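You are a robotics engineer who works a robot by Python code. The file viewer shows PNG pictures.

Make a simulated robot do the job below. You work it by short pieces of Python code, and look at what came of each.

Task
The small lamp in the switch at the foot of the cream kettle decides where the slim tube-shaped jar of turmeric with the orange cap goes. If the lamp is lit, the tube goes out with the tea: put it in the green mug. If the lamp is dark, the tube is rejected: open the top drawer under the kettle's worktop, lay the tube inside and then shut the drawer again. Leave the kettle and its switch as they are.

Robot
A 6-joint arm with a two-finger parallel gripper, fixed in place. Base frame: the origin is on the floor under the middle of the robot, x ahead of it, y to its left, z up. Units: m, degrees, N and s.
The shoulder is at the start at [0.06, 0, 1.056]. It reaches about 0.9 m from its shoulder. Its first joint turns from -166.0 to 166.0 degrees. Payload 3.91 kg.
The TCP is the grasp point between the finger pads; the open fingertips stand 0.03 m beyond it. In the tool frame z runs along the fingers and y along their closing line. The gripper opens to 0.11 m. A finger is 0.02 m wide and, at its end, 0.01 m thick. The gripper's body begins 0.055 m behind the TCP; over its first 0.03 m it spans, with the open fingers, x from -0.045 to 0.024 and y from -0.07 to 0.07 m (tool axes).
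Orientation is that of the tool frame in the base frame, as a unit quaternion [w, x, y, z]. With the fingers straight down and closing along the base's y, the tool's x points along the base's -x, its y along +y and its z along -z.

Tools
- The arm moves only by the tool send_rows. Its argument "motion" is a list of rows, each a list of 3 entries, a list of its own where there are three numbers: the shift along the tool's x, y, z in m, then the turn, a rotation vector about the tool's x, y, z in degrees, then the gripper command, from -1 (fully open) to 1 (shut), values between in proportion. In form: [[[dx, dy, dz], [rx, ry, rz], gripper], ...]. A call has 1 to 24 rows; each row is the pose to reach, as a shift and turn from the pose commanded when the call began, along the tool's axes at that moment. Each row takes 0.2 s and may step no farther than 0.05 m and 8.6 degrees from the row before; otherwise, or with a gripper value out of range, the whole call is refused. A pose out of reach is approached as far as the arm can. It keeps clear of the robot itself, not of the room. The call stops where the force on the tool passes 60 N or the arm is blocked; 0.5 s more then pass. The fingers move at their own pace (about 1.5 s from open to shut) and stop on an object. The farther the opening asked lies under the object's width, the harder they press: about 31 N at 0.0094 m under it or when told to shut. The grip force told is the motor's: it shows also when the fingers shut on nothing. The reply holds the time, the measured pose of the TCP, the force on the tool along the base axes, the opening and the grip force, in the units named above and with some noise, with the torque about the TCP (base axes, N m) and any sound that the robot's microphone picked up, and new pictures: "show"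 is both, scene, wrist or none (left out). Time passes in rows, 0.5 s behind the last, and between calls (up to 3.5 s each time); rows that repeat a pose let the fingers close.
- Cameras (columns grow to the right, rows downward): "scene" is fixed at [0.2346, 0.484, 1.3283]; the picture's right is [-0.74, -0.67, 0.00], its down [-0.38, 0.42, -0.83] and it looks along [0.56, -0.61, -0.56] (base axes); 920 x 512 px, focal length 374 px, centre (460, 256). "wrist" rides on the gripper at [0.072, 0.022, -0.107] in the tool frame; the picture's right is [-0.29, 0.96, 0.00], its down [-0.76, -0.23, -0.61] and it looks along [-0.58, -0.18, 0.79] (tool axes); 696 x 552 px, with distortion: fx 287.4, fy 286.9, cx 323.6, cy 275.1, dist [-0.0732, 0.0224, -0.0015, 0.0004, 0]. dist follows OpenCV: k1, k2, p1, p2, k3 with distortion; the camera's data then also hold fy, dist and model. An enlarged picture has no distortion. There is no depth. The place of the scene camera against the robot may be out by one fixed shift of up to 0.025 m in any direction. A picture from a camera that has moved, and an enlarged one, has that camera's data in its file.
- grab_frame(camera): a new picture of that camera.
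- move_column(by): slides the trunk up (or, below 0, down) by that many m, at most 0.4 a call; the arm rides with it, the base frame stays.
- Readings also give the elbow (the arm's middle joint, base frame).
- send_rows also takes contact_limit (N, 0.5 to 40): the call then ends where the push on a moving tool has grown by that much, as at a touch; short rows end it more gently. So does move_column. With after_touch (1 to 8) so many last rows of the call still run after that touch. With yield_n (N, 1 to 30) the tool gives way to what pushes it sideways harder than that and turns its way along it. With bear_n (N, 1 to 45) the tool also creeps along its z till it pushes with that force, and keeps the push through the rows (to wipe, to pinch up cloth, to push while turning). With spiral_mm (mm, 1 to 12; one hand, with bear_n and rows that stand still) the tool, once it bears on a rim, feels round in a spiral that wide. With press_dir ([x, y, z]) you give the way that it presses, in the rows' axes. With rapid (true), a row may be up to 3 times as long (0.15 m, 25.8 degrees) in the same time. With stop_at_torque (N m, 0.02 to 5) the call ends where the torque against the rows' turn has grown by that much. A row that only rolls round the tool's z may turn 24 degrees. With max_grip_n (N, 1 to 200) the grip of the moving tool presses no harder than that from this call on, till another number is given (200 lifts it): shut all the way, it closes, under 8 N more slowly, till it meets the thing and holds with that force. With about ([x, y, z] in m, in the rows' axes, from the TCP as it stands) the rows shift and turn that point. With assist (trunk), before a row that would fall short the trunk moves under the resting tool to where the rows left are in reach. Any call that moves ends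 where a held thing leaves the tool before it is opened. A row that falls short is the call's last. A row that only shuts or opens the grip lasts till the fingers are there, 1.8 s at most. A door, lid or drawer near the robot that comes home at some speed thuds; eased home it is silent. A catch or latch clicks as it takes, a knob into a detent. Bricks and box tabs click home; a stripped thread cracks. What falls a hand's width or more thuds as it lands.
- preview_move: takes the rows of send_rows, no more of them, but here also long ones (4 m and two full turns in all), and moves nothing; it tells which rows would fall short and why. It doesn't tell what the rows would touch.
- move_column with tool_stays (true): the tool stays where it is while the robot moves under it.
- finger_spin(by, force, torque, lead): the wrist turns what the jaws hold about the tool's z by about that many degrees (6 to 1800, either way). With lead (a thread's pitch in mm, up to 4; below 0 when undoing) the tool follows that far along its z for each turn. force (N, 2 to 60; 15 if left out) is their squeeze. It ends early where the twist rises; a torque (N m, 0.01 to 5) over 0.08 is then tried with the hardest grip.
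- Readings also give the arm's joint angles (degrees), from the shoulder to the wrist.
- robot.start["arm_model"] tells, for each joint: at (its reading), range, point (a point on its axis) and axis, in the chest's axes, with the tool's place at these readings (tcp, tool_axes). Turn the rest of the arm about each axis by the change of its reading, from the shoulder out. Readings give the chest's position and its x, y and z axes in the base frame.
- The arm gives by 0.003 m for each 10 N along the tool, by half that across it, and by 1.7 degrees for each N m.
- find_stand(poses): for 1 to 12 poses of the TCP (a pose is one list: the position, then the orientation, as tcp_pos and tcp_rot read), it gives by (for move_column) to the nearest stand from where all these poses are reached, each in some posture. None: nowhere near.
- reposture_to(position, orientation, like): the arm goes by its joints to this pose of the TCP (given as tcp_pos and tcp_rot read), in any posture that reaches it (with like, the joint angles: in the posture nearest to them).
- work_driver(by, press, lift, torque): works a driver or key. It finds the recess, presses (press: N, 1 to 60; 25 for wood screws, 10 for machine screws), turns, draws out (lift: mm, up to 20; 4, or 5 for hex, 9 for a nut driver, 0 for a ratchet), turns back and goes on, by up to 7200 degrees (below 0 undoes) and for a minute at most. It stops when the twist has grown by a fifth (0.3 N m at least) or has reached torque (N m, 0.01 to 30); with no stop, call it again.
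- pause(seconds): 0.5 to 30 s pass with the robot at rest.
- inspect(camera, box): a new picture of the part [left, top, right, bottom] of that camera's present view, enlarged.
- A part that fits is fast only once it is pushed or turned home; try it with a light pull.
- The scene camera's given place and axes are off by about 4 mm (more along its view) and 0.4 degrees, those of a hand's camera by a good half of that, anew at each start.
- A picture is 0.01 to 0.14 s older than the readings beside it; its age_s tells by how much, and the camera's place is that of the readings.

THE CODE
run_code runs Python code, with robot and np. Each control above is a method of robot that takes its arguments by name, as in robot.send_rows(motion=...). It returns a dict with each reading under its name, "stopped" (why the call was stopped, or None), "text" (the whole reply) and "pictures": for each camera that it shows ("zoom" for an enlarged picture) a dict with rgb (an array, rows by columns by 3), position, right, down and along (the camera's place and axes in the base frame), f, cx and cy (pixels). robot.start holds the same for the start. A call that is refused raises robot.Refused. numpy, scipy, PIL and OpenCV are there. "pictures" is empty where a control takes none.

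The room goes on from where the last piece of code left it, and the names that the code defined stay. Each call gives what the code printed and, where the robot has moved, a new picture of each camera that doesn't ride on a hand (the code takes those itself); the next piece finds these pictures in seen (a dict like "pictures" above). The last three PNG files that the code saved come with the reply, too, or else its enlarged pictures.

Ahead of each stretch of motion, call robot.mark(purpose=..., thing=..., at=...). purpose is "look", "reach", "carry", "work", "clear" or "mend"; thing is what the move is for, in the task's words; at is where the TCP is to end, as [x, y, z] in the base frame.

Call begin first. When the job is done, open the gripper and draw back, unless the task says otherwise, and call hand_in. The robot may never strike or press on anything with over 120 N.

Request:
begin()

```text
The code runs in /workdir/runs/start0.
time: 0.0
tcp_pos: [0.3562, -0.3054, 1.1198]
tcp_rot: [0.0, 0.0, 1.0, -0.001]
wrist_force: [0.1, 0.3, 0.7]
moment: [0.02, 0.02, 0.01]
gripper_width: 0.1099
gripper_force: 0.0
joint angles: [45.9, 20.4, 0.0, 78.6, 0.0, 81.0, -45.9]
elbow: [0.1303, -0.0711, 1.4092]
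trunk travel left (down, up): [-0.496, 0.094]
chest position: [-0.0004, -0.0004, 1.0566]
chest axes: [[1.0, 0.0, -0.0003], [0.0, 1.0, 0.0002], [0.0003, -0.0002, 1.0]]
at 0 s; pictures: scene
```

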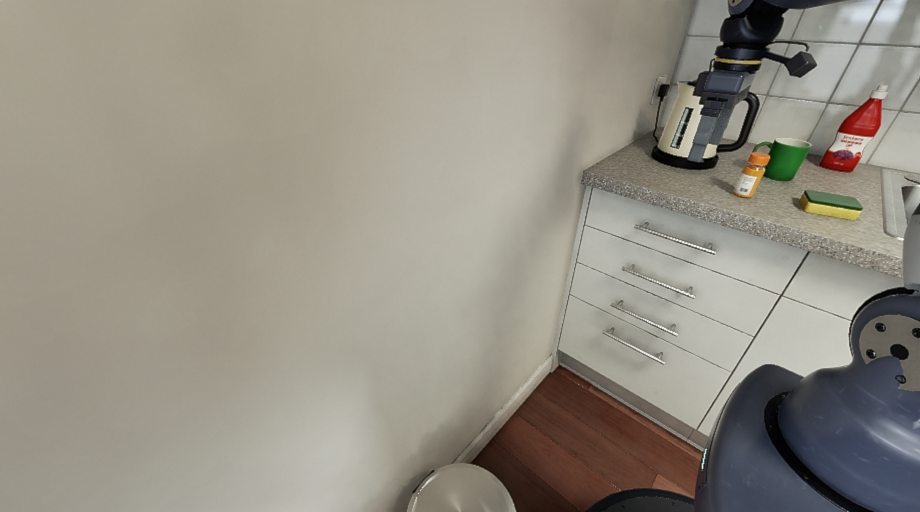

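```python
from PIL import Image
import json
print({k:(v if k!='pictures' else list(v)) for k,v in robot.start.items()})
r=robot.grab_frame(camera='wrist')
w=r['pictures']['wrist']
print({k:v for k,v in w.items() if k!='rgb'})
Image.fromarray(w['rgb']).save('w0.png')
z=robot.inspect(camera='scene',box=[620,40,900,240])
print({k:v for k,v in z['pictures']['zoom'].items() if k!='rgb'})
Image.fromarray(z['pictures']['zoom']['rgb']).save('z0.png')
```

```text
{'stopped': None, 'text': 'time: 0.0\ntcp_pos: [0.3562, -0.3054, 1.1198]\ntcp_rot: [0.0, 0.0, 1.0, -0.001]\nwrist_force: [0.1, 0.3, 0.7]\nmoment: [0.02, 0.02, 0.01]\ngripper_width: 0.1099\ngripper_force: 0.0\njoint angles: [45.9, 20.4, 0.0, 78.6, 0.0, 81.0, -45.9]\nelbow: [0.1303, -0.0711, 1.4092]\ntrunk travel left (down, up): [-0.496, 0.094]\nchest position: [-0.0004, -0.0004, 1.0566]\nchest axes: [[1.0, 0.0, -0.0003], [0.0, 1.0, 0.0002], [0.0003, -0.0002, 1.0]]', 'time': 0.0, 'tcp_pos': [0.3562, -0.3054, 1.1198], 'tcp_rot': [0.0, 0.0, 1.0, -0.001], 'wrist_force': [0.1, 0.3, 0.7], 'moment': [0.02, 0.02, 0.01], 'gripper_width': 0.1099, 'gripper_force': 0.0, 'joint angles': [45.9, 20.4, 0.0, 78.6, 0.0, 81.0, -45.9], 'elbow': [0.1303, -0.0711, 1.4092], 'trunk travel left (down, up)': [-0.496, 0.094], 'chest position': [-0.0004, -0.0004, 1.0566], 'chest axes': [[1.0, 0.0, -0.0003], [0.0, 1.0, 0.0002], [0.0003, -0.0002, 1.0]], 'pictures': ['scene', 'wrist'], 'arm_model': {'at': [45.92, 20.42, 0.0, 78.56, -0.01, 81.03, -45.92], 'range': [[-164.0, 164.0], [-84.0, 118.0], [0.0, 0.0], [2.0, 152.0], [-164.0, 164.0], [-115.0, 115.0], [-172.0, 172.0]], 'point': [[0.0597, 0.0002, -0.1655], [0.0597, 0.0002, 0.0002], [0.0862, -0.0271, 0.1025], [0.1283, -0.0707, 0.3518], [0.199, -0.1437, 0.3054], [0.356, -0.3058, 0.2699], [0.356, -0.3058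, 0.1999]], 'axis': [[0.0003, -0.0002, -1.0], [0.7183, 0.6957, 0.0001], [0.0, 0.0, 0.0], [0.7183, 0.6957, 0.0001], [0.6872, -0.7096, -0.1556], [0.7183, 0.6957, 0.0], [0.0003, -0.0003, -1.0]], 'slides': [False, False, False, False, False, False, False], 'tcp': [0.3561, -0.3059, 0.0649], 'tool_axes': [[-1.0, -0.0001, -0.0003], [-0.0001, 1.0, -0.0003], [0.0003, -0.0003, -1.0]]}}
{'position': array([ 0.2839, -0.2843,  1.2275]), 'right': array([2.895e-01, 9.572e-01, 9.000e-04]), 'down': array([ 0.76  , -0.2304,  0.6078]), 'along': array([ 0.582 , -0.1753, -0.7942]), 'f': 287.4, 'cx': 323.6, 'cy': 275.1, 'fy': 286.9, 'dist': array([-0.0732,  0.0224, -0.0015,  0.0004,  0.    ]), 'model': 'radial', 'age_s': 0.03}
{'position': array([0.2346, 0.484 , 1.3283]), 'right': array([-0.7401, -0.6725,  0.    ]), 'down': array([-0.3792,  0.4173, -0.8259]), 'along': array([ 0.5554, -0.6112, -0.5639]), 'f': 958.4, 'cx': -257.6, 'cy': 553.0, 'age_s': 0.093}
at 0 s; pictures: w0.png, z0.png
```

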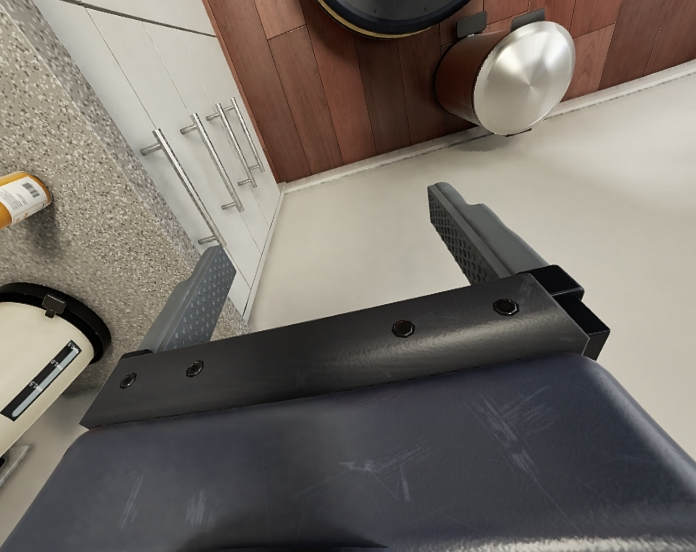

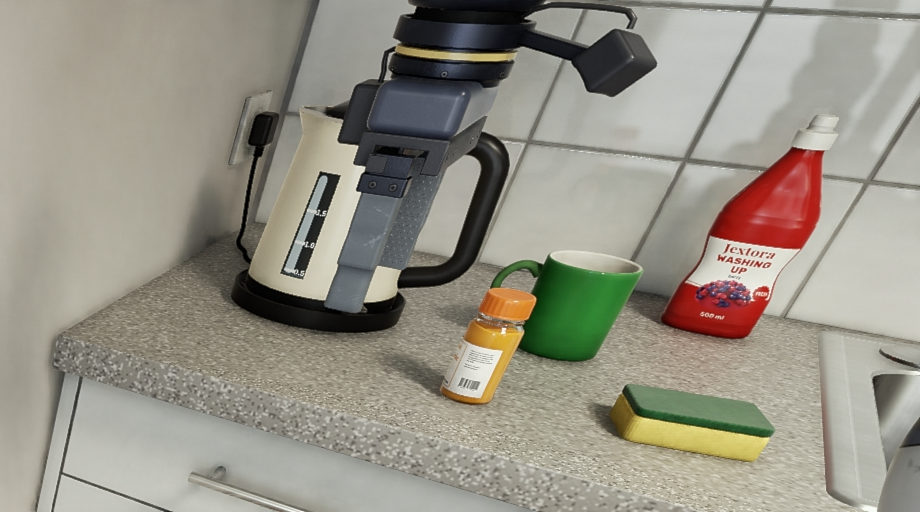

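```python
z=robot.inspect(camera='wrist',box=[0,260,116,352])
zw=z['pictures']['zoom']
print({k:v for k,v in zw.items() if k!='rgb'})
Image.fromarray(zw['rgb']).save('z1.png')
z=robot.inspect(camera='wrist',box=[0,100,300,340])
zw2=z['pictures']['zoom']
print({k:v for k,v in zw2.items() if k!='rgb'})
Image.fromarray(zw2['rgb']).save('z2.png')
z=robot.inspect(camera='scene',box=[560,150,840,400])
zs2=z['pictures']['zoom']
print({k:v for k,v in zs2.items() if k!='rgb'})
Image.fromarray(zs2['rgb']).save('z3.png')
```

```text
{'position': array([ 0.2839, -0.2843,  1.2275]), 'right': array([2.895e-01, 9.572e-01, 9.000e-04]), 'down': array([ 0.76  , -0.2304,  0.6078]), 'along': array([ 0.582 , -0.1753, -0.7942]), 'f': 1541.0, 'cx': 1848.9, 'cy': 94.0, 'age_s': 0.03}
{'position': array([ 0.2839, -0.2843,  1.2275]), 'right': array([2.895e-01, 9.572e-01, 9.000e-04]), 'down': array([ 0.76  , -0.2304,  0.6078]), 'along': array([ 0.582 , -0.1753, -0.7942]), 'f': 618.3, 'cx': 744.2, 'cy': 398.5, 'age_s': 0.03}
{'position': array([0.2346, 0.484 , 1.3283]), 'right': array([-0.7401, -0.6725,  0.    ]), 'down': array([-0.3792,  0.4173, -0.8259]), 'along': array([ 0.5554, -0.6112, -0.5639]), 'f': 766.8, 'cx': -22.1, 'cy': 217.1, 'age_s': 0.093}
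at 0 s; pictures: z1.png, z2.png, z3.png
```

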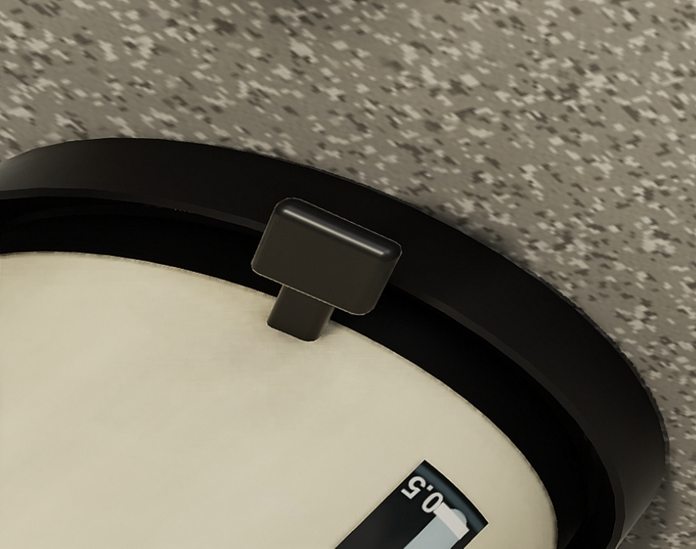

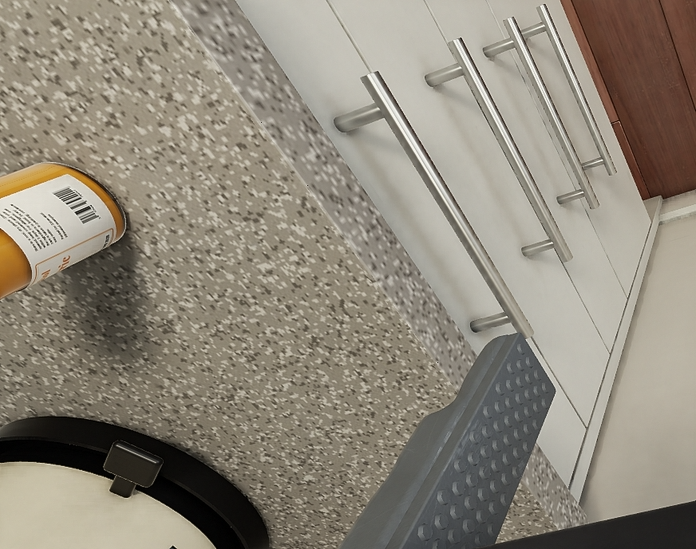

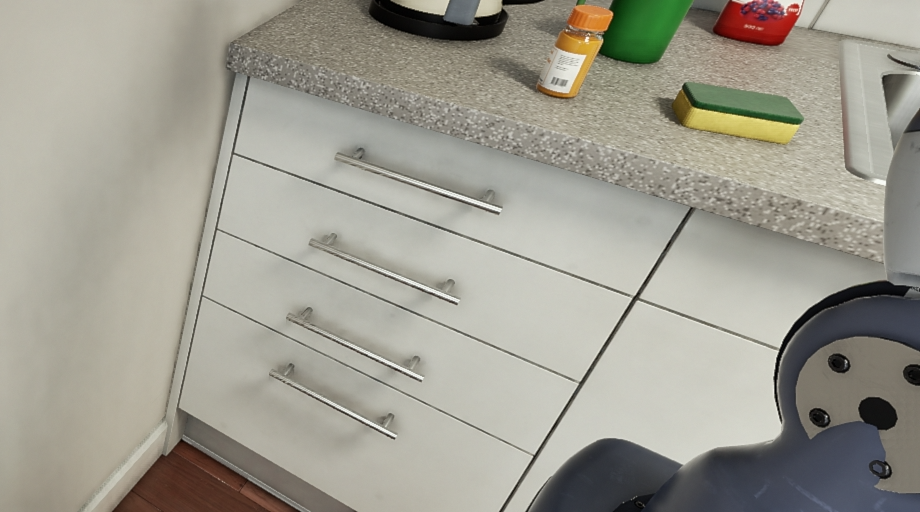

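```python
import cv2
from scipy.spatial.transform import Rotation as Rot
def ray(p,u,v):
    f=p['f']; fy=p.get('fy',f)
    if 'dist' in p and p['dist'] is not None:
        K=np.array([[f,0,p['cx']],[0,fy,p['cy']],[0,0,1]])
        x,y=cv2.undistortPoints(np.array([[[u,v]]],float),K,np.array(p['dist']))[0,0]
    else:
        x=(u-p['cx'])/f;y=(v-p['cy'])/fy
    d=np.array(p['right'])*x+np.array(p['down'])*y+np.array(p['along'])
    return np.array(p['position']),d/np.linalg.norm(d)
def tri(*obs):
    A=np.zeros((3,3));b=np.zeros(3);rs=[ray(*o) for o in obs]
    for o,d in rs:
        M=np.eye(3)-np.outer(d,d);A+=M;b+=M@o
    X=np.linalg.solve(A,b)
    return X.round(4),[round(float(np.linalg.norm(np.cross(X-o,d))),4) for o,d in rs]
def onplane(p,u,v,ax,val):
    o,d=ray(p,u,v);return (o+d*(val-o[ax])/d[ax]).round(4)
def proj(p,X):
    X=np.array(X)-p['position'];x=X@p['right']/(X@p['along']);y=X@p['down']/(X@p['along'])
    if 'dist' in p:
        k1,k2,p1,p2,k3=p['dist'];r2=x*x+y*y;s=1+k1*r2+k2*r2*r2
        x,y=x*s+2*p1*x*y+p2*(r2+2*x*x),y*s+p1*(r2+2*y*y)+2*p2*x*y
    return np.array([p['cx']+p['f']*x,p['cy']+p.get('fy',p['f'])*y]).round(1)
print('h1 -x end',tri((zw2,372,75),(zs2,501,210)))
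print('h1 post -x base',tri((zw2,340,124),(zs2,490,194)))
print('h1 post +x base',tri((zw2,475,326),(zs2,360,152)))
print('h1 +x end',tri((zw2,528,337),(zs2,336,157)))
print('h2 -x end',tri((zw2,456,40),(zs2,459,301)))
print('h2 +x end',tri((zw2,566,261),(zs2,310,242)))
print('h3 -x end',tri((zw2,509,19),(zs2,423,378)))
print('h3 +x end',tri((zw2,594,208),(zs2,288,316)))
print('h4 -x end',tri((zw2,541,5),(zs2,397,436)))
print('h4 +x end',tri((zw2,614,175),(zs2,271,372)))
print('jar base approx',tri((zw2,92,205),(zs2,559,88)))
print('barcode',tri((zw2,76,205),(zs2,560,82)))
```

```text
h1 -x end (array([ 0.2865, -0.5231,  0.8065]), [0.0012, 0.0012])
h1 post -x base (array([ 0.3057, -0.5636,  0.802 ]), [0.0003, 0.0003])
h1 post +x base (array([ 0.4664, -0.563 ,  0.8011]), [0.0017, 0.0017])
h1 +x end (array([ 0.4868, -0.5275,  0.8009]), [0.0007, 0.0007])
h2 -x end (array([ 0.2862, -0.5262,  0.6589]), [0.0009, 0.0009])
h2 +x end (array([ 0.4882, -0.5314,  0.6533]), [0.0007, 0.0007])
h3 -x end (array([ 0.2865, -0.5283,  0.5117]), [0.0007, 0.0007])
h3 +x end (array([ 0.4879, -0.5314,  0.5074]), [0.0004, 0.0004])
h4 -x end (array([ 0.2855, -0.5288,  0.3861]), [0.0007, 0.0007])
h4 +x end (array([ 0.488 , -0.5282,  0.3849]), [0.0005, 0.0005])
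jar base approx (array([ 0.2919, -0.6128,  0.9369]), [0.0035, 0.0035])
barcode (array([ 0.2914, -0.6106,  0.9451]), [0.0015, 0.0015])
at 0 s; pictures: none, as the robot has not moved
```

```python
def line_x(*obs):
    # line parallel to x: intersect in y-z
    A=[];b=[]
    for o in obs:
        c,d=ray(*o); n=np.array([d[2],-d[1]]);n/=np.linalg.norm(n);A.append(n);b.append(n@c[1:])
    s=np.linalg.lstsq(np.array(A),np.array(b),rcond=None)[0];return s.round(4),(np.array(A)@s-b).round(4)
print('top edge',line_x((zw2,175,0),(zw2,440,368),(zs2,232,45),(zs2,700,172)))
print('bottom edge',line_x((zw2,236,0),(zw2,478,355),(zs2,246,76),(zs2,694,208)))
for uv in [(233,153),(636,298),(694,208),(249,77),(218,230),(580,382),(228,68)]:
    print(uv,onplane(zs2,*uv,1,-0.563))
z=robot.inspect(camera='scene',box=[710,135,830,205])
zs3=z['pictures']['zoom']
Image.fromarray(zs3['rgb']).save('z4.png')
z=robot.inspect(camera='wrist',box=[0,150,116,242])
zw3=z['pictures']['zoom']
Image.fromarray(zw3['rgb']).save('z5.png')
z=robot.inspect(camera='scene',box=[640,110,760,180])
zs4=z['pictures']['zoom']
Image.fromarray(zs4['rgb']).save('z6.png')
```

```text
top edge (array([-0.5209,  0.9193]), array([ 0.0006, -0.0006,  0.0009, -0.0009]))
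bottom edge (array([-0.5221,  0.8798]), array([-0.0005,  0.0005,  0.0004, -0.0004]))
(233, 153) [ 0.6449 -0.563   0.7326]
(636, 298) [ 0.125  -0.563   0.7326]
(694, 208) [ 0.1241 -0.563   0.862 ]
(249, 77) [ 0.6454 -0.563   0.8609]
(218, 230) [ 0.6423 -0.563   0.5858]
(580, 382) [ 0.1276 -0.563   0.5886]
(228, 68) [ 0.6799 -0.563   0.8651]
at 0 s; pictures: z4.png, z5.png, z6.png
```

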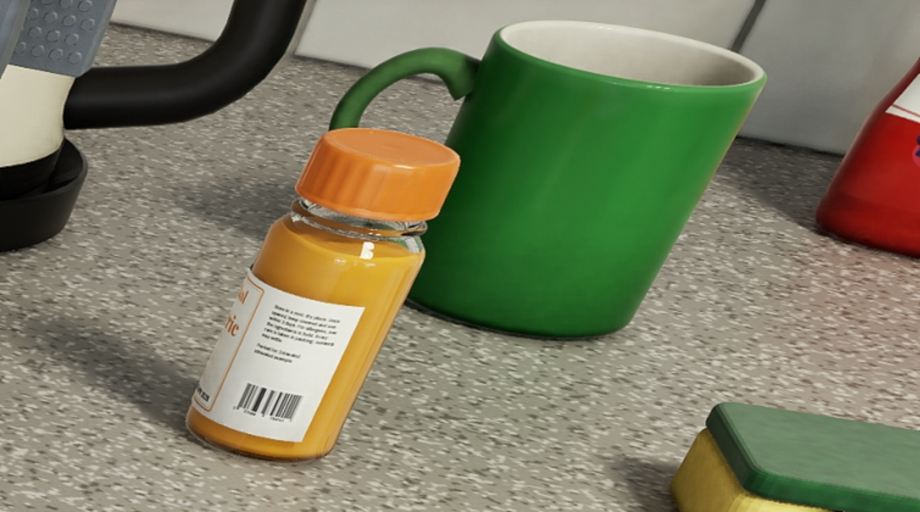

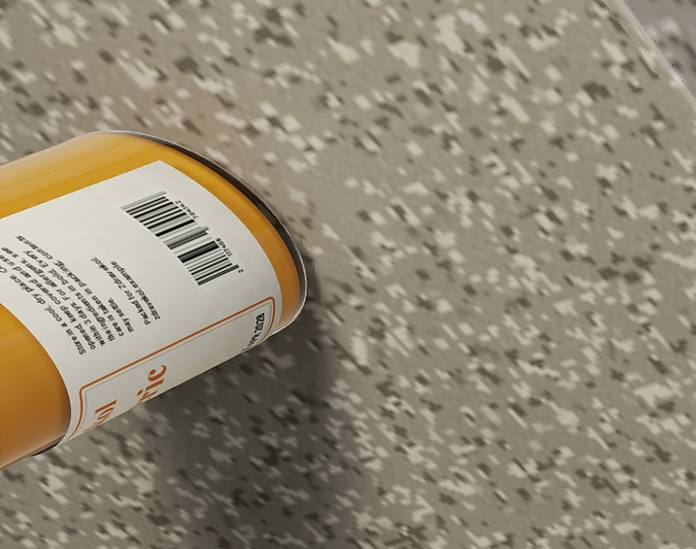

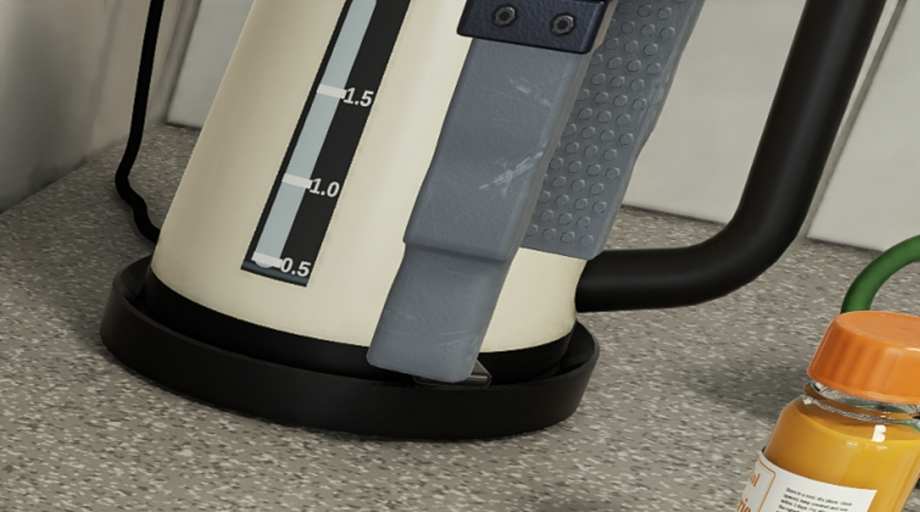

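```python
z=robot.inspect(camera='wrist',box=[28,284,80,326])
zw4=z['pictures']['zoom']
im=zw4['rgb'].astype(float)/255
Image.fromarray((im**0.6*255).astype('uint8')).save('z7.png')
z=robot.inspect(camera='scene',box=[685,149,715,166])
im=z['pictures']['zoom']['rgb'].astype(float)/255
Image.fromarray((im**0.6*255).astype('uint8')).save('z8.png')
print('label corner low',tri((zw3,160,161),(zs3,302,441)))
print('barcode',tri((zw3,183,238),(zs3,268,402)))
print('jar base L,R,front',onplane(zs3,186,425,2,0.922),onplane(zs3,333,447,2,0.922),onplane(zs3,255,458,2,0.92))
AM=robot.start['arm_model']
q0=np.array(AM['at']);PT=np.array(AM['point']);AX=np.array(AM['axis']);RG=np.array(AM['range'])
def fk(q,chest_z=1.0566,allp=False):
    R=np.eye(3);t=np.zeros(3);pts=[]
    for i in range(7):
        pts.append(R@PT[i]+t+[0,0,chest_z])
        if i==2: continue
        Ri=Rot.from_rotvec(AX[i]/np.linalg.norm(AX[i])*np.radians(q[i]-q0[i])).as_matrix()
        t=t+R@(PT[i]-Ri@PT[i]);R=R@Ri
    p=R@np.array(AM['tcp'])+t+[0,0,chest_z];Rt=R@np.array(AM['tool_axes']).T
    return (p,Rt,pts) if allp else (p,Rt)
from scipy.optimize import least_squares
IDX=[0,1,3,4,5,6]
def ik(p,R,qs,chest_z=1.0566):
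    def f(x):
        q=np.zeros(7);q[IDX]=x;a,B=fk(q,chest_z)
        return np.r_[(a-p)*100,Rot.from_matrix(B@R.T).as_rotvec()*20]
    s=least_squares(f,np.array(qs)[IDX]);q=np.zeros(7);q[IDX]=s.x
    return q,np.linalg.norm(s.fun)
def frame(z,x):
    z=np.array(z,float);z/=np.linalg.norm(z);x=np.array(x,float);x-=z*(x@z);x/=np.linalg.norm(x)
    return np.c_[x,np.cross(z,x),z]
def Rh(th,s=-1): return frame([0,-np.cos(np.radians(th)),-np.sin(np.radians(th))],[s,0,0])
for th in (10,15,20,25):
    q=q0.copy()
    for a in np.linspace(0,1,11):
        q,e=ik(np.array([0.356,-0.305,1.12])*(1-a)+a*np.array([0.387,-0.45,0.82]),Rh(90+(th-90)*a),q)
    print('th',th)
    for y in (-0.52,-0.42,-0.32,-0.27,-0.22,-0.17):
        q,e=ik(np.array([0.387,y,0.805]),Rh(th),q);print(y,q.round(0),round(e,3),fk(q,allp=True)[2][3].round(2))
```

```text
label corner low (array([ 0.2792, -0.6142,  0.9336]), [0.0017, 0.0017])
barcode (array([ 0.2918, -0.6099,  0.9452]), [0.001, 0.001])
jar base L,R,front [ 0.3114 -0.6349  0.922 ] [ 0.27   -0.6485  0.922 ] [ 0.2882 -0.6259  0.92  ]
th 10
-0.52 [  44.   78.    0.   78. -128.   64.   72.] 0.0 [ 0.31 -0.24  1.16]
-0.42 [  34.   76.    0.   91. -121.   73.   79.] 0.0 [ 0.35 -0.19  1.17]
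-0.32 [  20.   75.    0.   99. -109.   78.   85.] 0.0 [ 0.38 -0.12  1.18]
-0.27 [  12.   75.    0.  101. -101.   79.   87.] 0.0 [ 0.4  -0.07  1.18]
-0.22 [  3.  75.   0. 102. -93.  80.  88.] 0.0 [ 0.4  -0.02  1.18]
-0.17 [ -6.  75.   0. 102. -84.  80.  88.] 0.0 [0.4  0.03 1.18]
th 15
-0.52 [  45.   76.    0.   79. -126.   59.   69.] 0.0 [ 0.31 -0.24  1.18]
-0.42 [  34.   73.    0.   92. -120.   67.   77.] 0.0 [ 0.34 -0.19  1.19]
-0.32 [  20.   72.    0.  101. -109.   73.   83.] 0.0 [ 0.38 -0.12  1.2 ]
-0.27 [  12.   72.    0.  103. -101.   74.   85.] 0.0 [ 0.39 -0.07  1.2 ]
-0.22 [  4.  72.   0. 104. -93.  75.  86.] 0.0 [ 0.4  -0.02  1.2 ]
-0.17 [ -5.  72.   0. 104. -84.  75.  86.] 0.0 [0.4  0.03 1.2 ]
th 20
-0.52 [  45.   73.    0.   80. -124.   53.   67.] 0.0 [ 0.3  -0.24  1.19]
-0.42 [  35.   71.    0.   93. -119.   61.   75.] 0.0 [ 0.33 -0.19  1.21]
-0.32 [  21.   70.    0.  102. -108.   67.   81.] 0.0 [ 0.37 -0.12  1.21]
-0.27 [  13.   70.    0.  104. -101.   69.   84.] 0.0 [ 0.38 -0.08  1.21]
-0.22 [  5.  70.   0. 106. -93.  70.  85.] 0.0 [ 0.39 -0.03  1.21]
-0.17 [ -4.  70.   0. 106. -84.  70.  85.] 0.0 [0.39 0.02 1.21]
th 25
-0.52 [  46.   71.    0.   80. -120.   47.   63.] 0.0 [ 0.29 -0.24  1.2 ]
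-0.42 [  36.   68.    0.   94. -117.   56.   72.] 0.0 [ 0.33 -0.19  1.22]
-0.32 [  22.   67.    0.  103. -107.   61.   79.] 0.0 [ 0.36 -0.12  1.23]
-0.27 [  14.   67.    0.  106. -101.   63.   82.] 0.0 [ 0.37 -0.08  1.23]
-0.22 [  6.  67.   0. 107. -93.  64.  83.] 0.0 [ 0.38 -0.03  1.23]
-0.17 [ -3.  67.   0. 107. -84.  65.  83.] 0.0 [0.38 0.02 1.23]
at 0 s; pictures: z7.png, z8.png
```

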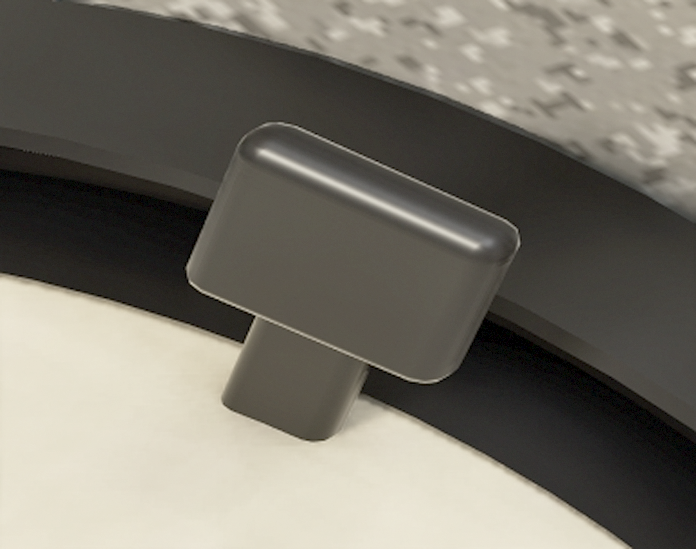

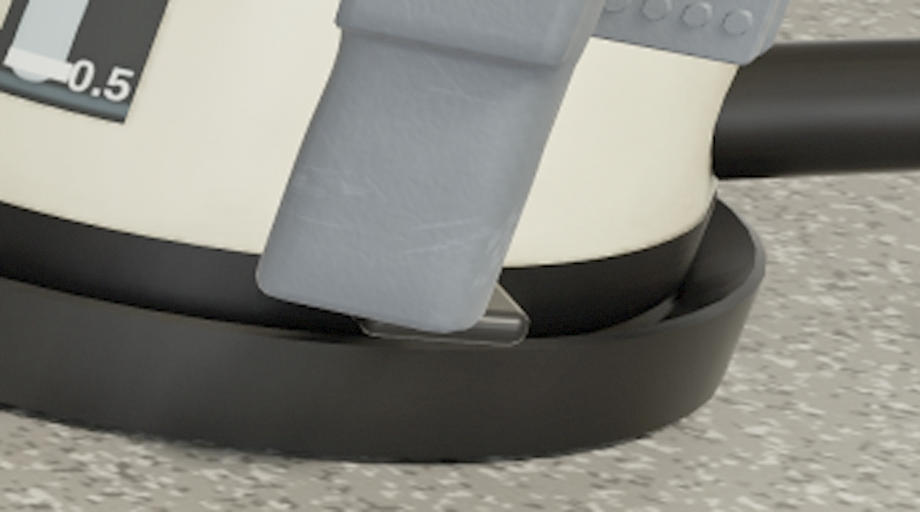

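```python
from scipy.spatial.transform import Slerp
def Rj(th,yaw=0):
    R=frame([0,-np.cos(np.radians(th)),-np.sin(np.radians(th))],[0,-np.sin(np.radians(th)),np.cos(np.radians(th))])
    return Rot.from_euler('z',yaw,degrees=True).as_matrix()@R
def sim(wps,q,n=8,cz=1.0566,verbose=True):
    for (p0,R0),(p1,R1) in zip(wps[:-1],wps[1:]):
        s=Slerp([0,1],Rot.from_matrix([R0,R1]));qs=[]
        for a in np.linspace(0,1,n+1)[1:]:
            q,e=ik(np.array(p0)*(1-a)+a*np.array(p1),s(a).as_matrix(),q,cz);qs.append(q)
        qs=np.array(qs)
        if verbose: print(np.round(p1,3),q.round(0),round(e,3),'min q6',qs[:,5].min().round(0),'elbow',fk(q,cz,True)[2][3].round(2))
    return q
S=(np.array([0.356,-0.305,1.12]),Rh(90))
for yaw in (0,20):
  print('yaw',yaw)
  sim([S,([0.387,-0.45,0.82],Rh(15)),([0.387,-0.52,0.805],Rh(15)),([0.387,-0.24,0.805],Rh(15)),([0.387,-0.19,0.82],Rh(15)),([0.36,-0.25,0.98],Rj(15,yaw)),([0.29,-0.55,1.0],Rj(15,yaw)),([0.29,-0.635,0.975],Rj(15,yaw)),([0.29,-0.6,1.03],Rj(15,yaw)),([0.3,-0.4,1.0],Rj(105,yaw)),([0.3,-0.39,0.77],Rj(105,yaw))],q0.copy())
for yaw in (90,-90):
  print('lay yaw',yaw)
  sim([S,([0.387,-0.19,0.82],Rh(15)),([0.36,-0.25,0.98],Rj(15)),([0.29,-0.635,0.975],Rj(15)),([0.29,-0.6,1.03],Rj(15)),([0.35,-0.42,1.0],Rj(105,yaw)),([0.35,-0.42,0.77],Rj(105,yaw))],q0.copy())
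```

```text
yaw 0
[ 0.387 -0.45   0.82 ] [  38.   71.    0.   90. -122.   64.   74.] 0.0 min q6 35.0 elbow [ 0.33 -0.2   1.2 ]
[ 0.387 -0.52   0.805] [  45.   76.    0.   79. -126.   59.   69.] 0.0 min q6 59.0 elbow [ 0.31 -0.24  1.18]
[ 0.387 -0.24   0.805] [  7.  72.   0. 104. -96.  75.  86.] 0.0 min q6 62.0 elbow [ 0.39 -0.04  1.2 ]
[ 0.387 -0.19   0.82 ] [ -1.  70.   0. 106. -87.  75.  85.] 0.0 min q6 75.0 elbow [0.39 0.01 1.21]
[ 0.36 -0.25  0.98] [ 10.  40.   0. 119. -94.  72. -22.] 0.0 min q6 72.0 elbow [ 0.27 -0.04  1.36]
[ 0.29 -0.55  1.  ] [  57.   45.    0.   97. -132.   45.  -29.] 0.0 min q6 45.0 elbow [ 0.19 -0.2   1.34]
[ 0.29  -0.635  0.975] [  62.   55.    0.   81. -134.   39.  -31.] 0.0 min q6 39.0 elbow [ 0.19 -0.25  1.29]
[ 0.29 -0.6   1.03] [  60.   45.    0.   88. -128.   38.  -36.] 0.0 min q6 38.0 elbow [ 0.18 -0.21  1.33]
[ 0.3 -0.4  1. ] [  62.   41.    0.   72.    7.   81. -154.] 0.0 min q6 25.0 elbow [ 0.16 -0.19  1.35]
[ 0.3  -0.39  0.77] [  62.   64.    0.   77.    9.   53. -158.] 0.0 min q6 53.0 elbow [ 0.21 -0.27  1.25]
yaw 20
[ 0.387 -0.45   0.82 ] [  38.   71.    0.   90. -122.   64.   74.] 0.0 min q6 35.0 elbow [ 0.33 -0.2   1.2 ]
[ 0.387 -0.52   0.805] [  45.   76.    0.   79. -126.   59.   69.] 0.0 min q6 59.0 elbow [ 0.31 -0.24  1.18]
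[ 0.387 -0.24   0.805] [  7.  72.   0. 104. -96.  75.  86.] 0.0 min q6 62.0 elbow [ 0.39 -0.04  1.2 ]
[ 0.387 -0.19   0.82 ] [ -1.  70.   0. 106. -87.  75.  85.] 0.0 min q6 75.0 elbow [0.39 0.01 1.21]
[ 0.36 -0.25  0.98] [  15.   37.    0.  130. -122.   68.  -12.] 0.0 min q6 68.0 elbow [ 0.25 -0.05  1.37]
[ 0.29 -0.55  1.  ] [  66.   43.    0.  101. -174.   39.   -4.] 0.0 min q6 39.0 elbow [ 0.15 -0.21  1.34]
[ 0.29  -0.635  0.975] [  70.   54.    0.   84. -180.   33.    0.] 0.0 min q6 33.0 elbow [ 0.15 -0.26  1.3 ]
[ 0.29 -0.6   1.03] [  69.   43.    0.   92. -177.   30.   -2.] 0.0 min q6 30.0 elbow [ 0.14 -0.21  1.34]
[ 0.3 -0.4  1. ] [  60.   41.    0.   70. -177.  -83.    9.] 0.0 min q6 -83.0 elbow [ 0.17 -0.19  1.35]
[ 0.3  -0.39  0.77] [  60.   64.    0.   75. -177.  -55.    8.] 0.0 min q6 -79.0 elbow [ 0.22 -0.27  1.24]
lay yaw 90
[ 0.387 -0.19   0.82 ] [ -1.  70.   0. 106. -87.  75.  85.] 0.0 min q6 43.0 elbow [0.39 0.01 1.21]
[ 0.36 -0.25  0.98] [ 10.  40.   0. 119. -94.  72. -22.] 0.0 min q6 72.0 elbow [ 0.27 -0.04  1.36]
[ 0.29  -0.635  0.975] [  62.   55.    0.   81. -134.   39.  -31.] 0.0 min q6 39.0 elbow [ 0.19 -0.25  1.29]
[ 0.29 -0.6   1.03] [  60.   45.    0.   88. -128.   38.  -36.] 0.0 min q6 38.0 elbow [ 0.18 -0.21  1.33]
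[ 0.35 -0.42  1.  ] [  51.   45.    0.   64.  -12.   81. -228.] 0.0 min q6 16.0 elbow [ 0.21 -0.18  1.34]
[ 0.35 -0.42  0.77] [  51.   67.    0.   67.  -14.   56. -222.] 0.0 min q6 56.0 elbow [ 0.26 -0.25  1.22]
lay yaw -90
[ 0.387 -0.19   0.82 ] [ -1.  70.   0. 106. -87.  75.  85.] 0.0 min q6 43.0 elbow [0.39 0.01 1.21]
[ 0.36 -0.25  0.98] [ 10.  40.   0. 119. -94.  72. -22.] 0.0 min q6 72.0 elbow [ 0.27 -0.04  1.36]
[ 0.29  -0.635  0.975] [  62.   55.    0.   81. -134.   39.  -31.] 0.0 min q6 39.0 elbow [ 0.19 -0.25  1.29]
[ 0.29 -0.6   1.03] [  60.   45.    0.   88. -128.   38.  -36.] 0.0 min q6 38.0 elbow [ 0.18 -0.21  1.33]
[ 0.35 -0.42  1.  ] [ 61.  36.   0.  79.  15.  58. -68.] 0.0 min q6 36.0 elbow [ 0.15 -0.17  1.37]
[ 0.35 -0.42  0.77] [ 61.  62.   0.  82.  25.  32. -82.] 0.0 min q6 32.0 elbow [ 0.21 -0.27  1.26]
at 0 s; pictures: none, as the robot has not moved
```

```python
def q2R(q): return Rot.from_quat([q[1],q[2],q[3],q[0]]).as_matrix()
def G(w): return float(np.clip(1-2*w/0.11,-1,1))
cmd={'p':np.array(robot.start['tcp_pos']),'R':q2R(robot.start['tcp_rot']),'g':-1.0}
def rows_of(poses):
    out=[]
    for p,R,g in poses:
        out.append([[float(v) for v in cmd['R'].T@(np.array(p)-cmd['p'])],[float(v) for v in np.degrees(Rot.from_matrix(cmd['R'].T@R).as_rotvec())],float(g)])
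    return out
def ease(n,r=0.25):
    t=(np.arange(n*20)+.5)/(n*20);v=np.minimum(1,np.minimum(t,1-t)/r);v=np.sin(v*np.pi/2)
    s=np.cumsum(v);return (s/s[-1])[19::20]
def line(p,R,g,n,r=0.25):
    s=Slerp([0,1],Rot.from_matrix([cmd['R'],R]))
    return [(cmd['p']*(1-a)+a*np.array(p),s(min(a,1)).as_matrix(),cmd['g']*(1-a)+a*g) for a in ease(n,r)]
def steps(poses):
    P=[(cmd['p'],cmd['R'],0)]+list(poses)
    return max(np.linalg.norm(b[0]-a[0]) for a,b in zip(P,P[1:])).round(4),max(np.degrees(Rot.from_matrix(a[1].T@b[1]).magnitude()) for a,b in zip(P,P[1:])).round(2)
def go(poses,**k):
    global last
    last=robot.send_rows(motion=rows_of(poses),**k)
    if last['stopped'] or 'yield_n' in k or 'bear_n' in k:
        cmd.update(p=np.array(last['tcp_pos']),R=q2R(last['tcp_rot']),g=poses[-1][2])
    else: cmd.update(p=np.array(poses[-1][0],float),R=poses[-1][1],g=poses[-1][2])
    print(last['text']);print('stopped',last['stopped'],'err',(np.array(last['tcp_pos'])-poses[-1][0]).round(4),np.degrees(Rot.from_matrix(q2R(last['tcp_rot'])@poses[-1][1].T).as_rotvec()).round(2))
    return last
def save(p,n): Image.fromarray(p['rgb']).save(n)
bar=np.array([0.387,-0.528,0.803]);RH=Rh(15)
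pre=bar-0.068*RH[:,2]
P=line(pre,RH,G(0.045),12)
print(steps(P));pv=robot.preview_move(motion=rows_of(P));print(pv['text'])
robot.mark(purpose='reach',thing='handle of the top drawer',at=[float(v) for v in bar-0.008*RH[:,2]])
r=go(P,show='wrist');w1=r['pictures']['wrist'];save(w1,'w1.png')
z=robot.inspect(camera='scene',box=[640,110,760,180]);save(z['pictures']['zoom'],'z9.png')
```

```text
(np.float64(0.0345), np.float64(7.63))
every row is in reach
time: 3.2
tcp_pos: [0.3858, -0.4628, 0.8217]
tcp_rot: [0.001, -0.001, 0.793, -0.609]
wrist_force: [0.2, 0.2, -0.2]
moment: [0.02, -0.01, 0.01]
gripper_width: 0.0465
gripper_force: 0.0
joint angles: [39.1, 71.2, 0.0, 89.3, -123.4, 63.4, 73.4]
elbow: [0.3196, -0.2092, 1.2015]
joints allow a turn about the tool's z of: [100.0, -240.0]
trunk travel left (down, up): [-0.496, 0.094]
chest position: [0.0001, -0.0007, 1.0566]
chest axes: [[1.0, 0.0, -0.0007], [0.0, 1.0, 0.0005], [0.0007, -0.0005, 1.0]]
stopped None err [-0.0012 -0.0005  0.0011] [-0.05 -0.02  0.16]
at 3 s; pictures: scene, w1.png, z9.png
```

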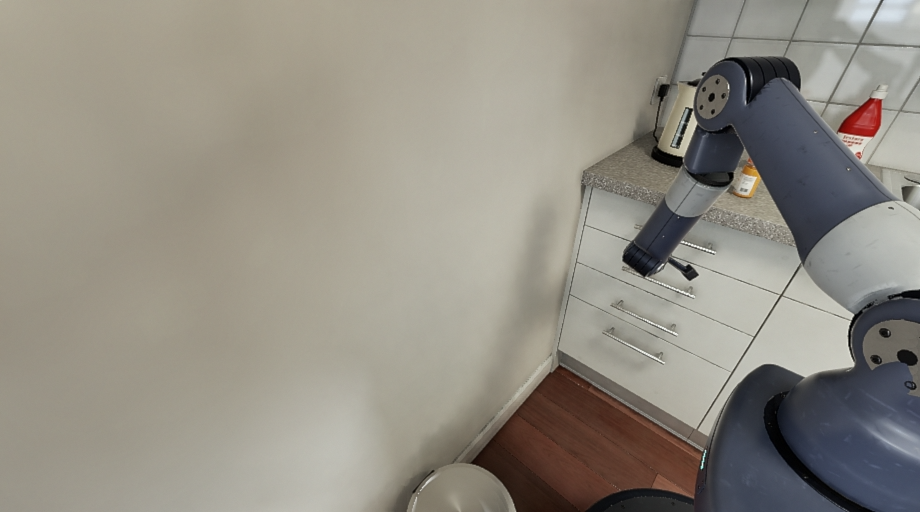

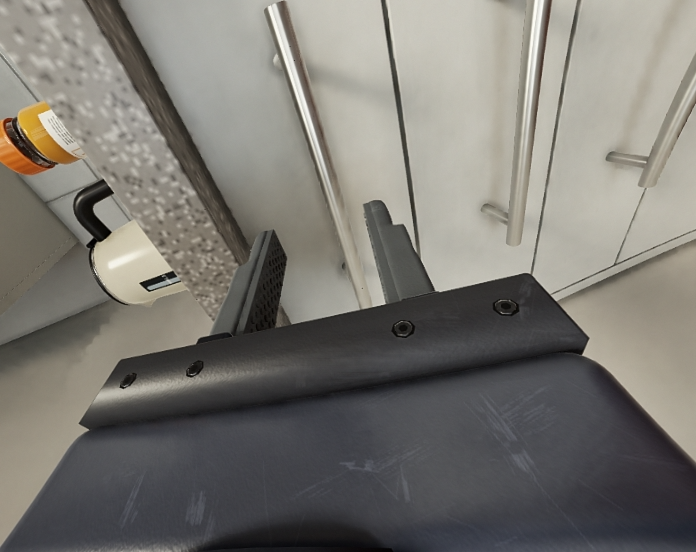

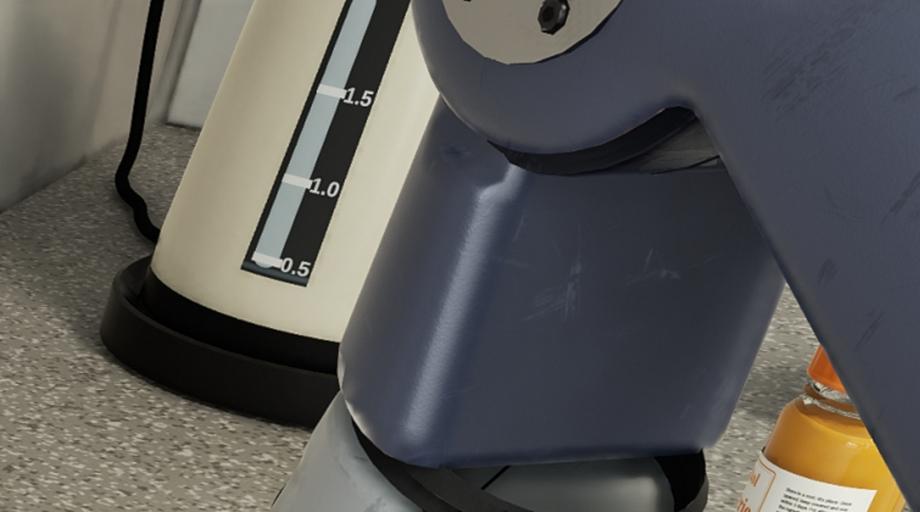

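```python
print('bar',line_x((zw2,372,76),(zw2,520,325),(w1,276,6),(w1,322,160),(w1,364,298)))
print('bar all',line_x((zw2,372,76),(zw2,520,325),(w1,276,6),(w1,322,160),(w1,364,298),(zs2,336,157),(zs2,501,210)))
print('end',tri((zw2,372,75),(w1,276,5)))
print('h2 +x end',tri((zw2,566,261),(w1,513,244)))
print('h2 +x post base',tri((zw2,525,250),(w1,485,209)))
print('h3 +x end',tri((zw2,594,208),(w1,647,185)))
print('h3 +x post base',tri((zw2,559,201),(w1,609,157)))
print('top edge',line_x((zw2,175,0),(zw2,440,368),(w1,0,52),(w1,190,290)))
print('bottom edge',line_x((zw2,236,0),(zw2,478,355),(w1,79,0),(w1,236,262)))
for x in (0.29,0.35,0.45): print(proj(w1,[x,-0.528,0.803]))
z=robot.inspect(camera='wrist',box=[0,80,130,190]);zw5=z['pictures']['zoom'];save(zw5,'z10.png')
```

```text
bar (array([-0.5293,  0.7973]), array([ 0.0006, -0.0006, -0.0002, -0.0004,  0.0006]))
bar all (array([-0.5298,  0.7985]), array([ 0.0016,  0.0004,  0.0011,  0.0009,  0.0019, -0.0014, -0.0041]))
end (array([ 0.2866, -0.5276,  0.7979]), [0.0012, 0.0012])
h2 +x end (array([ 0.4888, -0.5323,  0.6503]), [0.0004, 0.0004])
h2 +x post base (array([ 0.4644, -0.5641,  0.6549]), [0.0003, 0.0003])
h3 +x end (array([ 0.4903, -0.5348,  0.4976]), [0.0, 0.0])
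h3 +x post base (array([ 0.4675, -0.5685,  0.5059]), [0.001, 0.001])
top edge (array([-0.5269,  0.9114]), array([ 0.0006, -0.0006, -0.0016,  0.0016]))
bottom edge (array([-0.5265,  0.8734]), array([-0.0005,  0.0005, -0.0008,  0.0008]))
[269.   21.2]
[309.3 148. ]
[350.2 278.3]
at 3 s; pictures: z10.png
```

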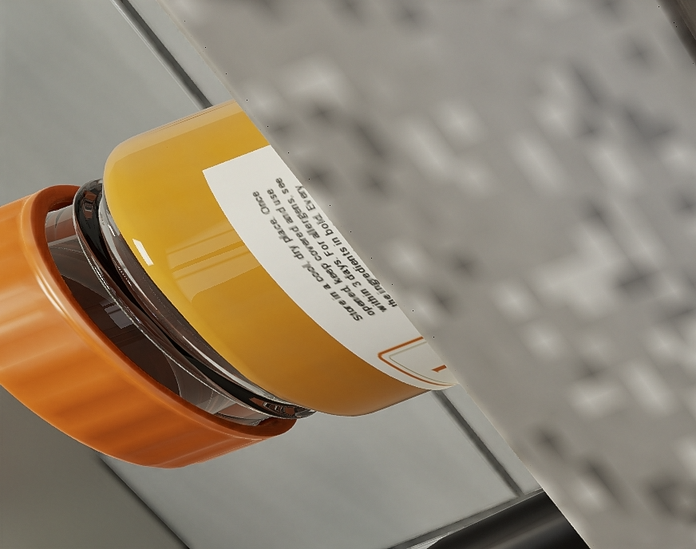

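```python
bar=np.array([0.387,-0.5293,0.7975])
gp=bar-0.010*RH[:,2]
P=line(gp,RH,G(0.045),5,r=0.35)+[(gp,RH,1.0)]
r=go(P,show='wrist');w2=r['pictures']['wrist'];save(w2,'w2.png')
```

```text
time: 5.5
tcp_pos: [0.386, -0.5188, 0.7989]
tcp_rot: [0.0, -0.002, 0.795, -0.607]
wrist_force: [0.4, 3.7, -0.7]
moment: [0.0, 0.0, 0.05]
gripper_width: 0.0116
gripper_force: 30.7
joint angles: [44.7, 76.2, 0.0, 79.7, -127.0, 58.8, 70.2]
elbow: [0.3031, -0.2437, 1.1731]
joints allow a turn about the tool's z of: [100.0, -240.0]
trunk travel left (down, up): [-0.496, 0.094]
chest position: [0.0003, -0.0, 1.0569]
chest axes: [[1.0, 0.0001, -0.001], [-0.0001, 1.0, 0.0007], [0.001, -0.0007, 1.0]]
stopped None err [-0.001   0.0008 -0.0012] [0.27 0.14 0.18]
at 6 s; pictures: scene, w2.png
```

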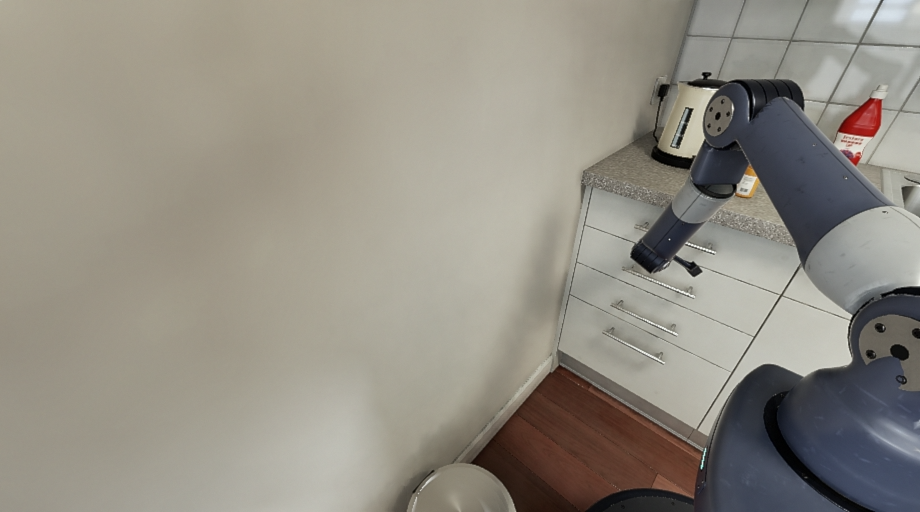

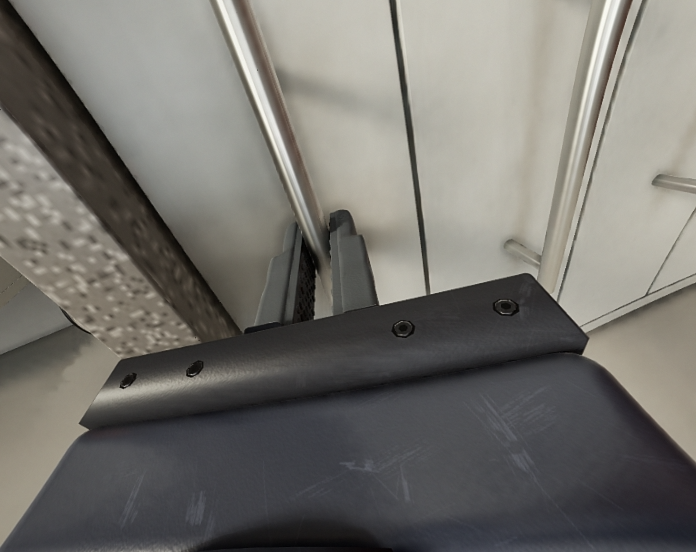

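```python
tgt=gp+[0,0.30,0]
robot.mark(purpose='work',thing='top drawer',at=[float(v) for v in tgt])
n=20
t=(np.arange(n*20)+.5)/(n*20);v=np.sin(np.minimum(1,t/0.2)*np.pi/2)*np.minimum(1,(1-t)/0.55+0.05);s=np.cumsum(v);s=(s/s[-1])[19::20]
P=[(gp+np.array([0,0.30*a,0]),RH,1.0) for a in s]
print(steps(P))
r=go(P,show='wrist',yield_n=8);w3=r['pictures']['wrist'];save(w3,'w3.png')
```

```text
(np.float64(0.0221), np.float64(0.0))
time: 9.8
tcp_pos: [0.3849, -0.2222, 0.7984]
tcp_rot: [-0.003, 0.0, 0.792, -0.611]
wrist_force: [-0.4, -3.0, -7.2]
moment: [0.05, -0.07, -0.24]
gripper_width: 0.0116
gripper_force: 31.2
joint angles: [4.1, 73.5, 0.0, 103.9, -93.2, 75.1, 87.3]
elbow: [0.3985, -0.0247, 1.1899]
joints allow a turn about the tool's z of: [80.0, -260.0]
trunk travel left (down, up): [-0.496, 0.094]
chest position: [0.0007, 0.0005, 1.0569]
chest axes: [[1.0, 0.0, -0.0013], [0.0, 1.0, 0.0002], [0.0013, -0.0002, 1.0]]
stopped None err [-0.0021 -0.0026 -0.0017] [-0.3   0.27 -0.21]
at 10 s; pictures: scene, w3.png
```

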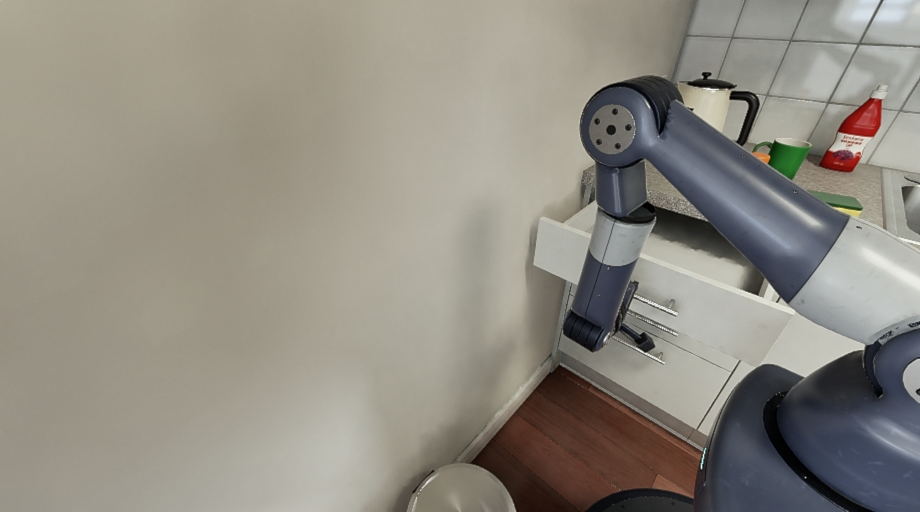

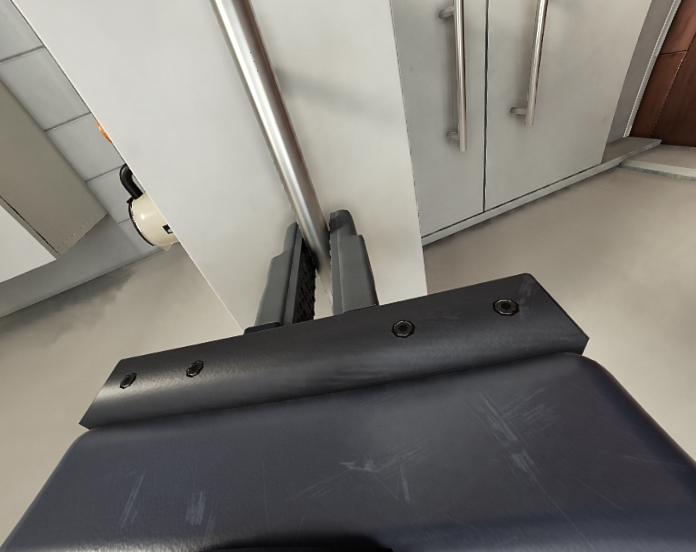

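```python
def cyl_fit(obs,x0=(0.29,-0.635,0.022)):
    def f(x):
        out=[]
        for p,u,v in obs:
            o,d=ray(p,u,v);n=np.array([d[1],-d[0]]);n/=np.linalg.norm(n)
            out.append(abs(n@(x[:2]-o[:2]))-x[2])
        return out
    s=least_squares(f,x0);return s.x.round(4),np.round(s.fun,4)
obsJ=[(zw3,0,168),(zw3,85,134),(zw3,0,470),(zw3,285,332),(zw5,135,136),(zw5,233,100),(zw5,368,412),(zw5,430,391)]
print(cyl_fit(obsJ))
print(cyl_fit(obsJ+[(zs3,270,230),(zs3,188,415),(zs3,424,255),(zs3,333,447)]))
print('label frame corner',tri((zw3,80,390),(zw5,378,352)))
from math import comb
def bez(ctrl,R,g,n,r=0.25,rot=(0,1),gr=(0,1),wrot=0.0):
    C=np.array([cmd['p']]+[np.array(c,float) for c in ctrl]);m=len(C)-1
    T=np.linspace(0,1,400);B=sum(np.outer(comb(m,i)*T**i*(1-T)**(m-i),C[i]) for i in range(m+1))
    L=np.r_[0,np.cumsum(np.linalg.norm(np.diff(B,axis=0),axis=1))];L/=L[-1]
    sl=Slerp([0,1],Rot.from_matrix([cmd['R'],R]));out=[]
    E=np.r_[0,ease(100,0.25)]
    sm=lambda t,a,b: float(np.interp(np.clip((t-a)/(b-a),0,1),np.linspace(0,1,101),E))
    for i,a in enumerate(ease(n,r)):
        t=(i+1)/n
        p=np.array([np.interp(a,L,B[:,k]) for k in range(3)])
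        b=sm(t,*gr)
        out.append((p,sl(min(1,sm(t,*rot))).as_matrix(),cmd['g']*(1-b)+b*g))
    return out
open_pose=cmd['p'].copy()
back=cmd['p']-0.045*RH[:,2]
robot.mark(purpose='clear',thing='handle of the top drawer',at=[float(v) for v in back])
P0=[(cmd['p'].copy(),cmd['R'],G(0.045))];cmd['g']=G(0.045)
P=P0+line(back,RH,G(0.045),3,r=0.3)
r=go(P)
RJ=Rj(15);jar=np.array([0.289,-0.637,0.966])
preJ=jar-0.10*RJ[:,2]
P=bez([[0.385,-0.165,1.0],[0.31,-0.2,1.05],jar-0.25*RJ[:,2],preJ],RJ,G(0.085),18,rot=(0.0,0.85),gr=(0.3,0.8))
print(steps(P))
for p,R,g in P: print(p.round(3),round(g,2))
print(robot.preview_move(motion=rows_of(P))['text'])
```

```text
(array([ 0.2936, -0.629 ,  0.0203]), array([-0.0003,  0.0005, -0.0003,  0.0005, -0.0001, -0.0001, -0.0003,
        0.    ]))
(array([ 0.2927, -0.6465,  0.0214]), array([-0.0018, -0.0011,  0.001 ,  0.0019,  0.0003,  0.0003, -0.0004,
       -0.    , -0.0012, -0.0013,  0.001 ,  0.0013]))
label frame corner (array([ 0.3075, -0.6282,  0.967 ]), [0.0008, 0.0008])
time: 12.0
tcp_pos: [0.3843, -0.175, 0.812]
tcp_rot: [0.004, -0.002, 0.793, -0.609]
wrist_force: [1.0, -0.5, 0.0]
moment: [-0.03, 0.01, 0.01]
gripper_width: 0.0444
gripper_force: 0.0
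joint angles: [-3.9, 71.2, 0.0, 105.8, -85.8, 75.2, 87.2]
elbow: [0.3924, 0.0204, 1.2026]
joints allow a turn about the tool's z of: [80.0, -260.0]
trunk travel left (down, up): [-0.496, 0.094]
chest position: [0.0004, 0.0015, 1.0574]
chest axes: [[1.0, -0.0001, -0.0009], [0.0001, 1.0, -0.0004], [0.0009, 0.0004, 1.0]]
stopped None err [-0.0006  0.0037  0.002 ] [-0.05 -0.22  0.46]
(np.float64(0.0365), np.float64(7.19))
[ 0.385 -0.178  0.816] 0.18
[ 0.384 -0.177  0.834] 0.18
[ 0.383 -0.176  0.862] 0.18
[ 0.378 -0.177  0.896] 0.18
[ 0.371 -0.183  0.931] 0.18
[ 0.36  -0.195  0.964] 0.17
[ 0.346 -0.215  0.991] 0.1
[ 0.333 -0.244  1.008] 0.01
[ 0.321 -0.277  1.018] -0.09
[ 0.312 -0.312  1.022] -0.19
[ 0.305 -0.348  1.023] -0.29
[ 0.299 -0.384  1.021] -0.39
[ 0.295 -0.42   1.016] -0.48
[ 0.292 -0.456  1.011] -0.54
[ 0.29  -0.49   1.004] -0.55
[ 0.289 -0.517  0.998] -0.55
[ 0.289 -0.534  0.993] -0.55
[ 0.289 -0.54   0.992] -0.55
every row is in reach
at 12 s; pictures: scene
```

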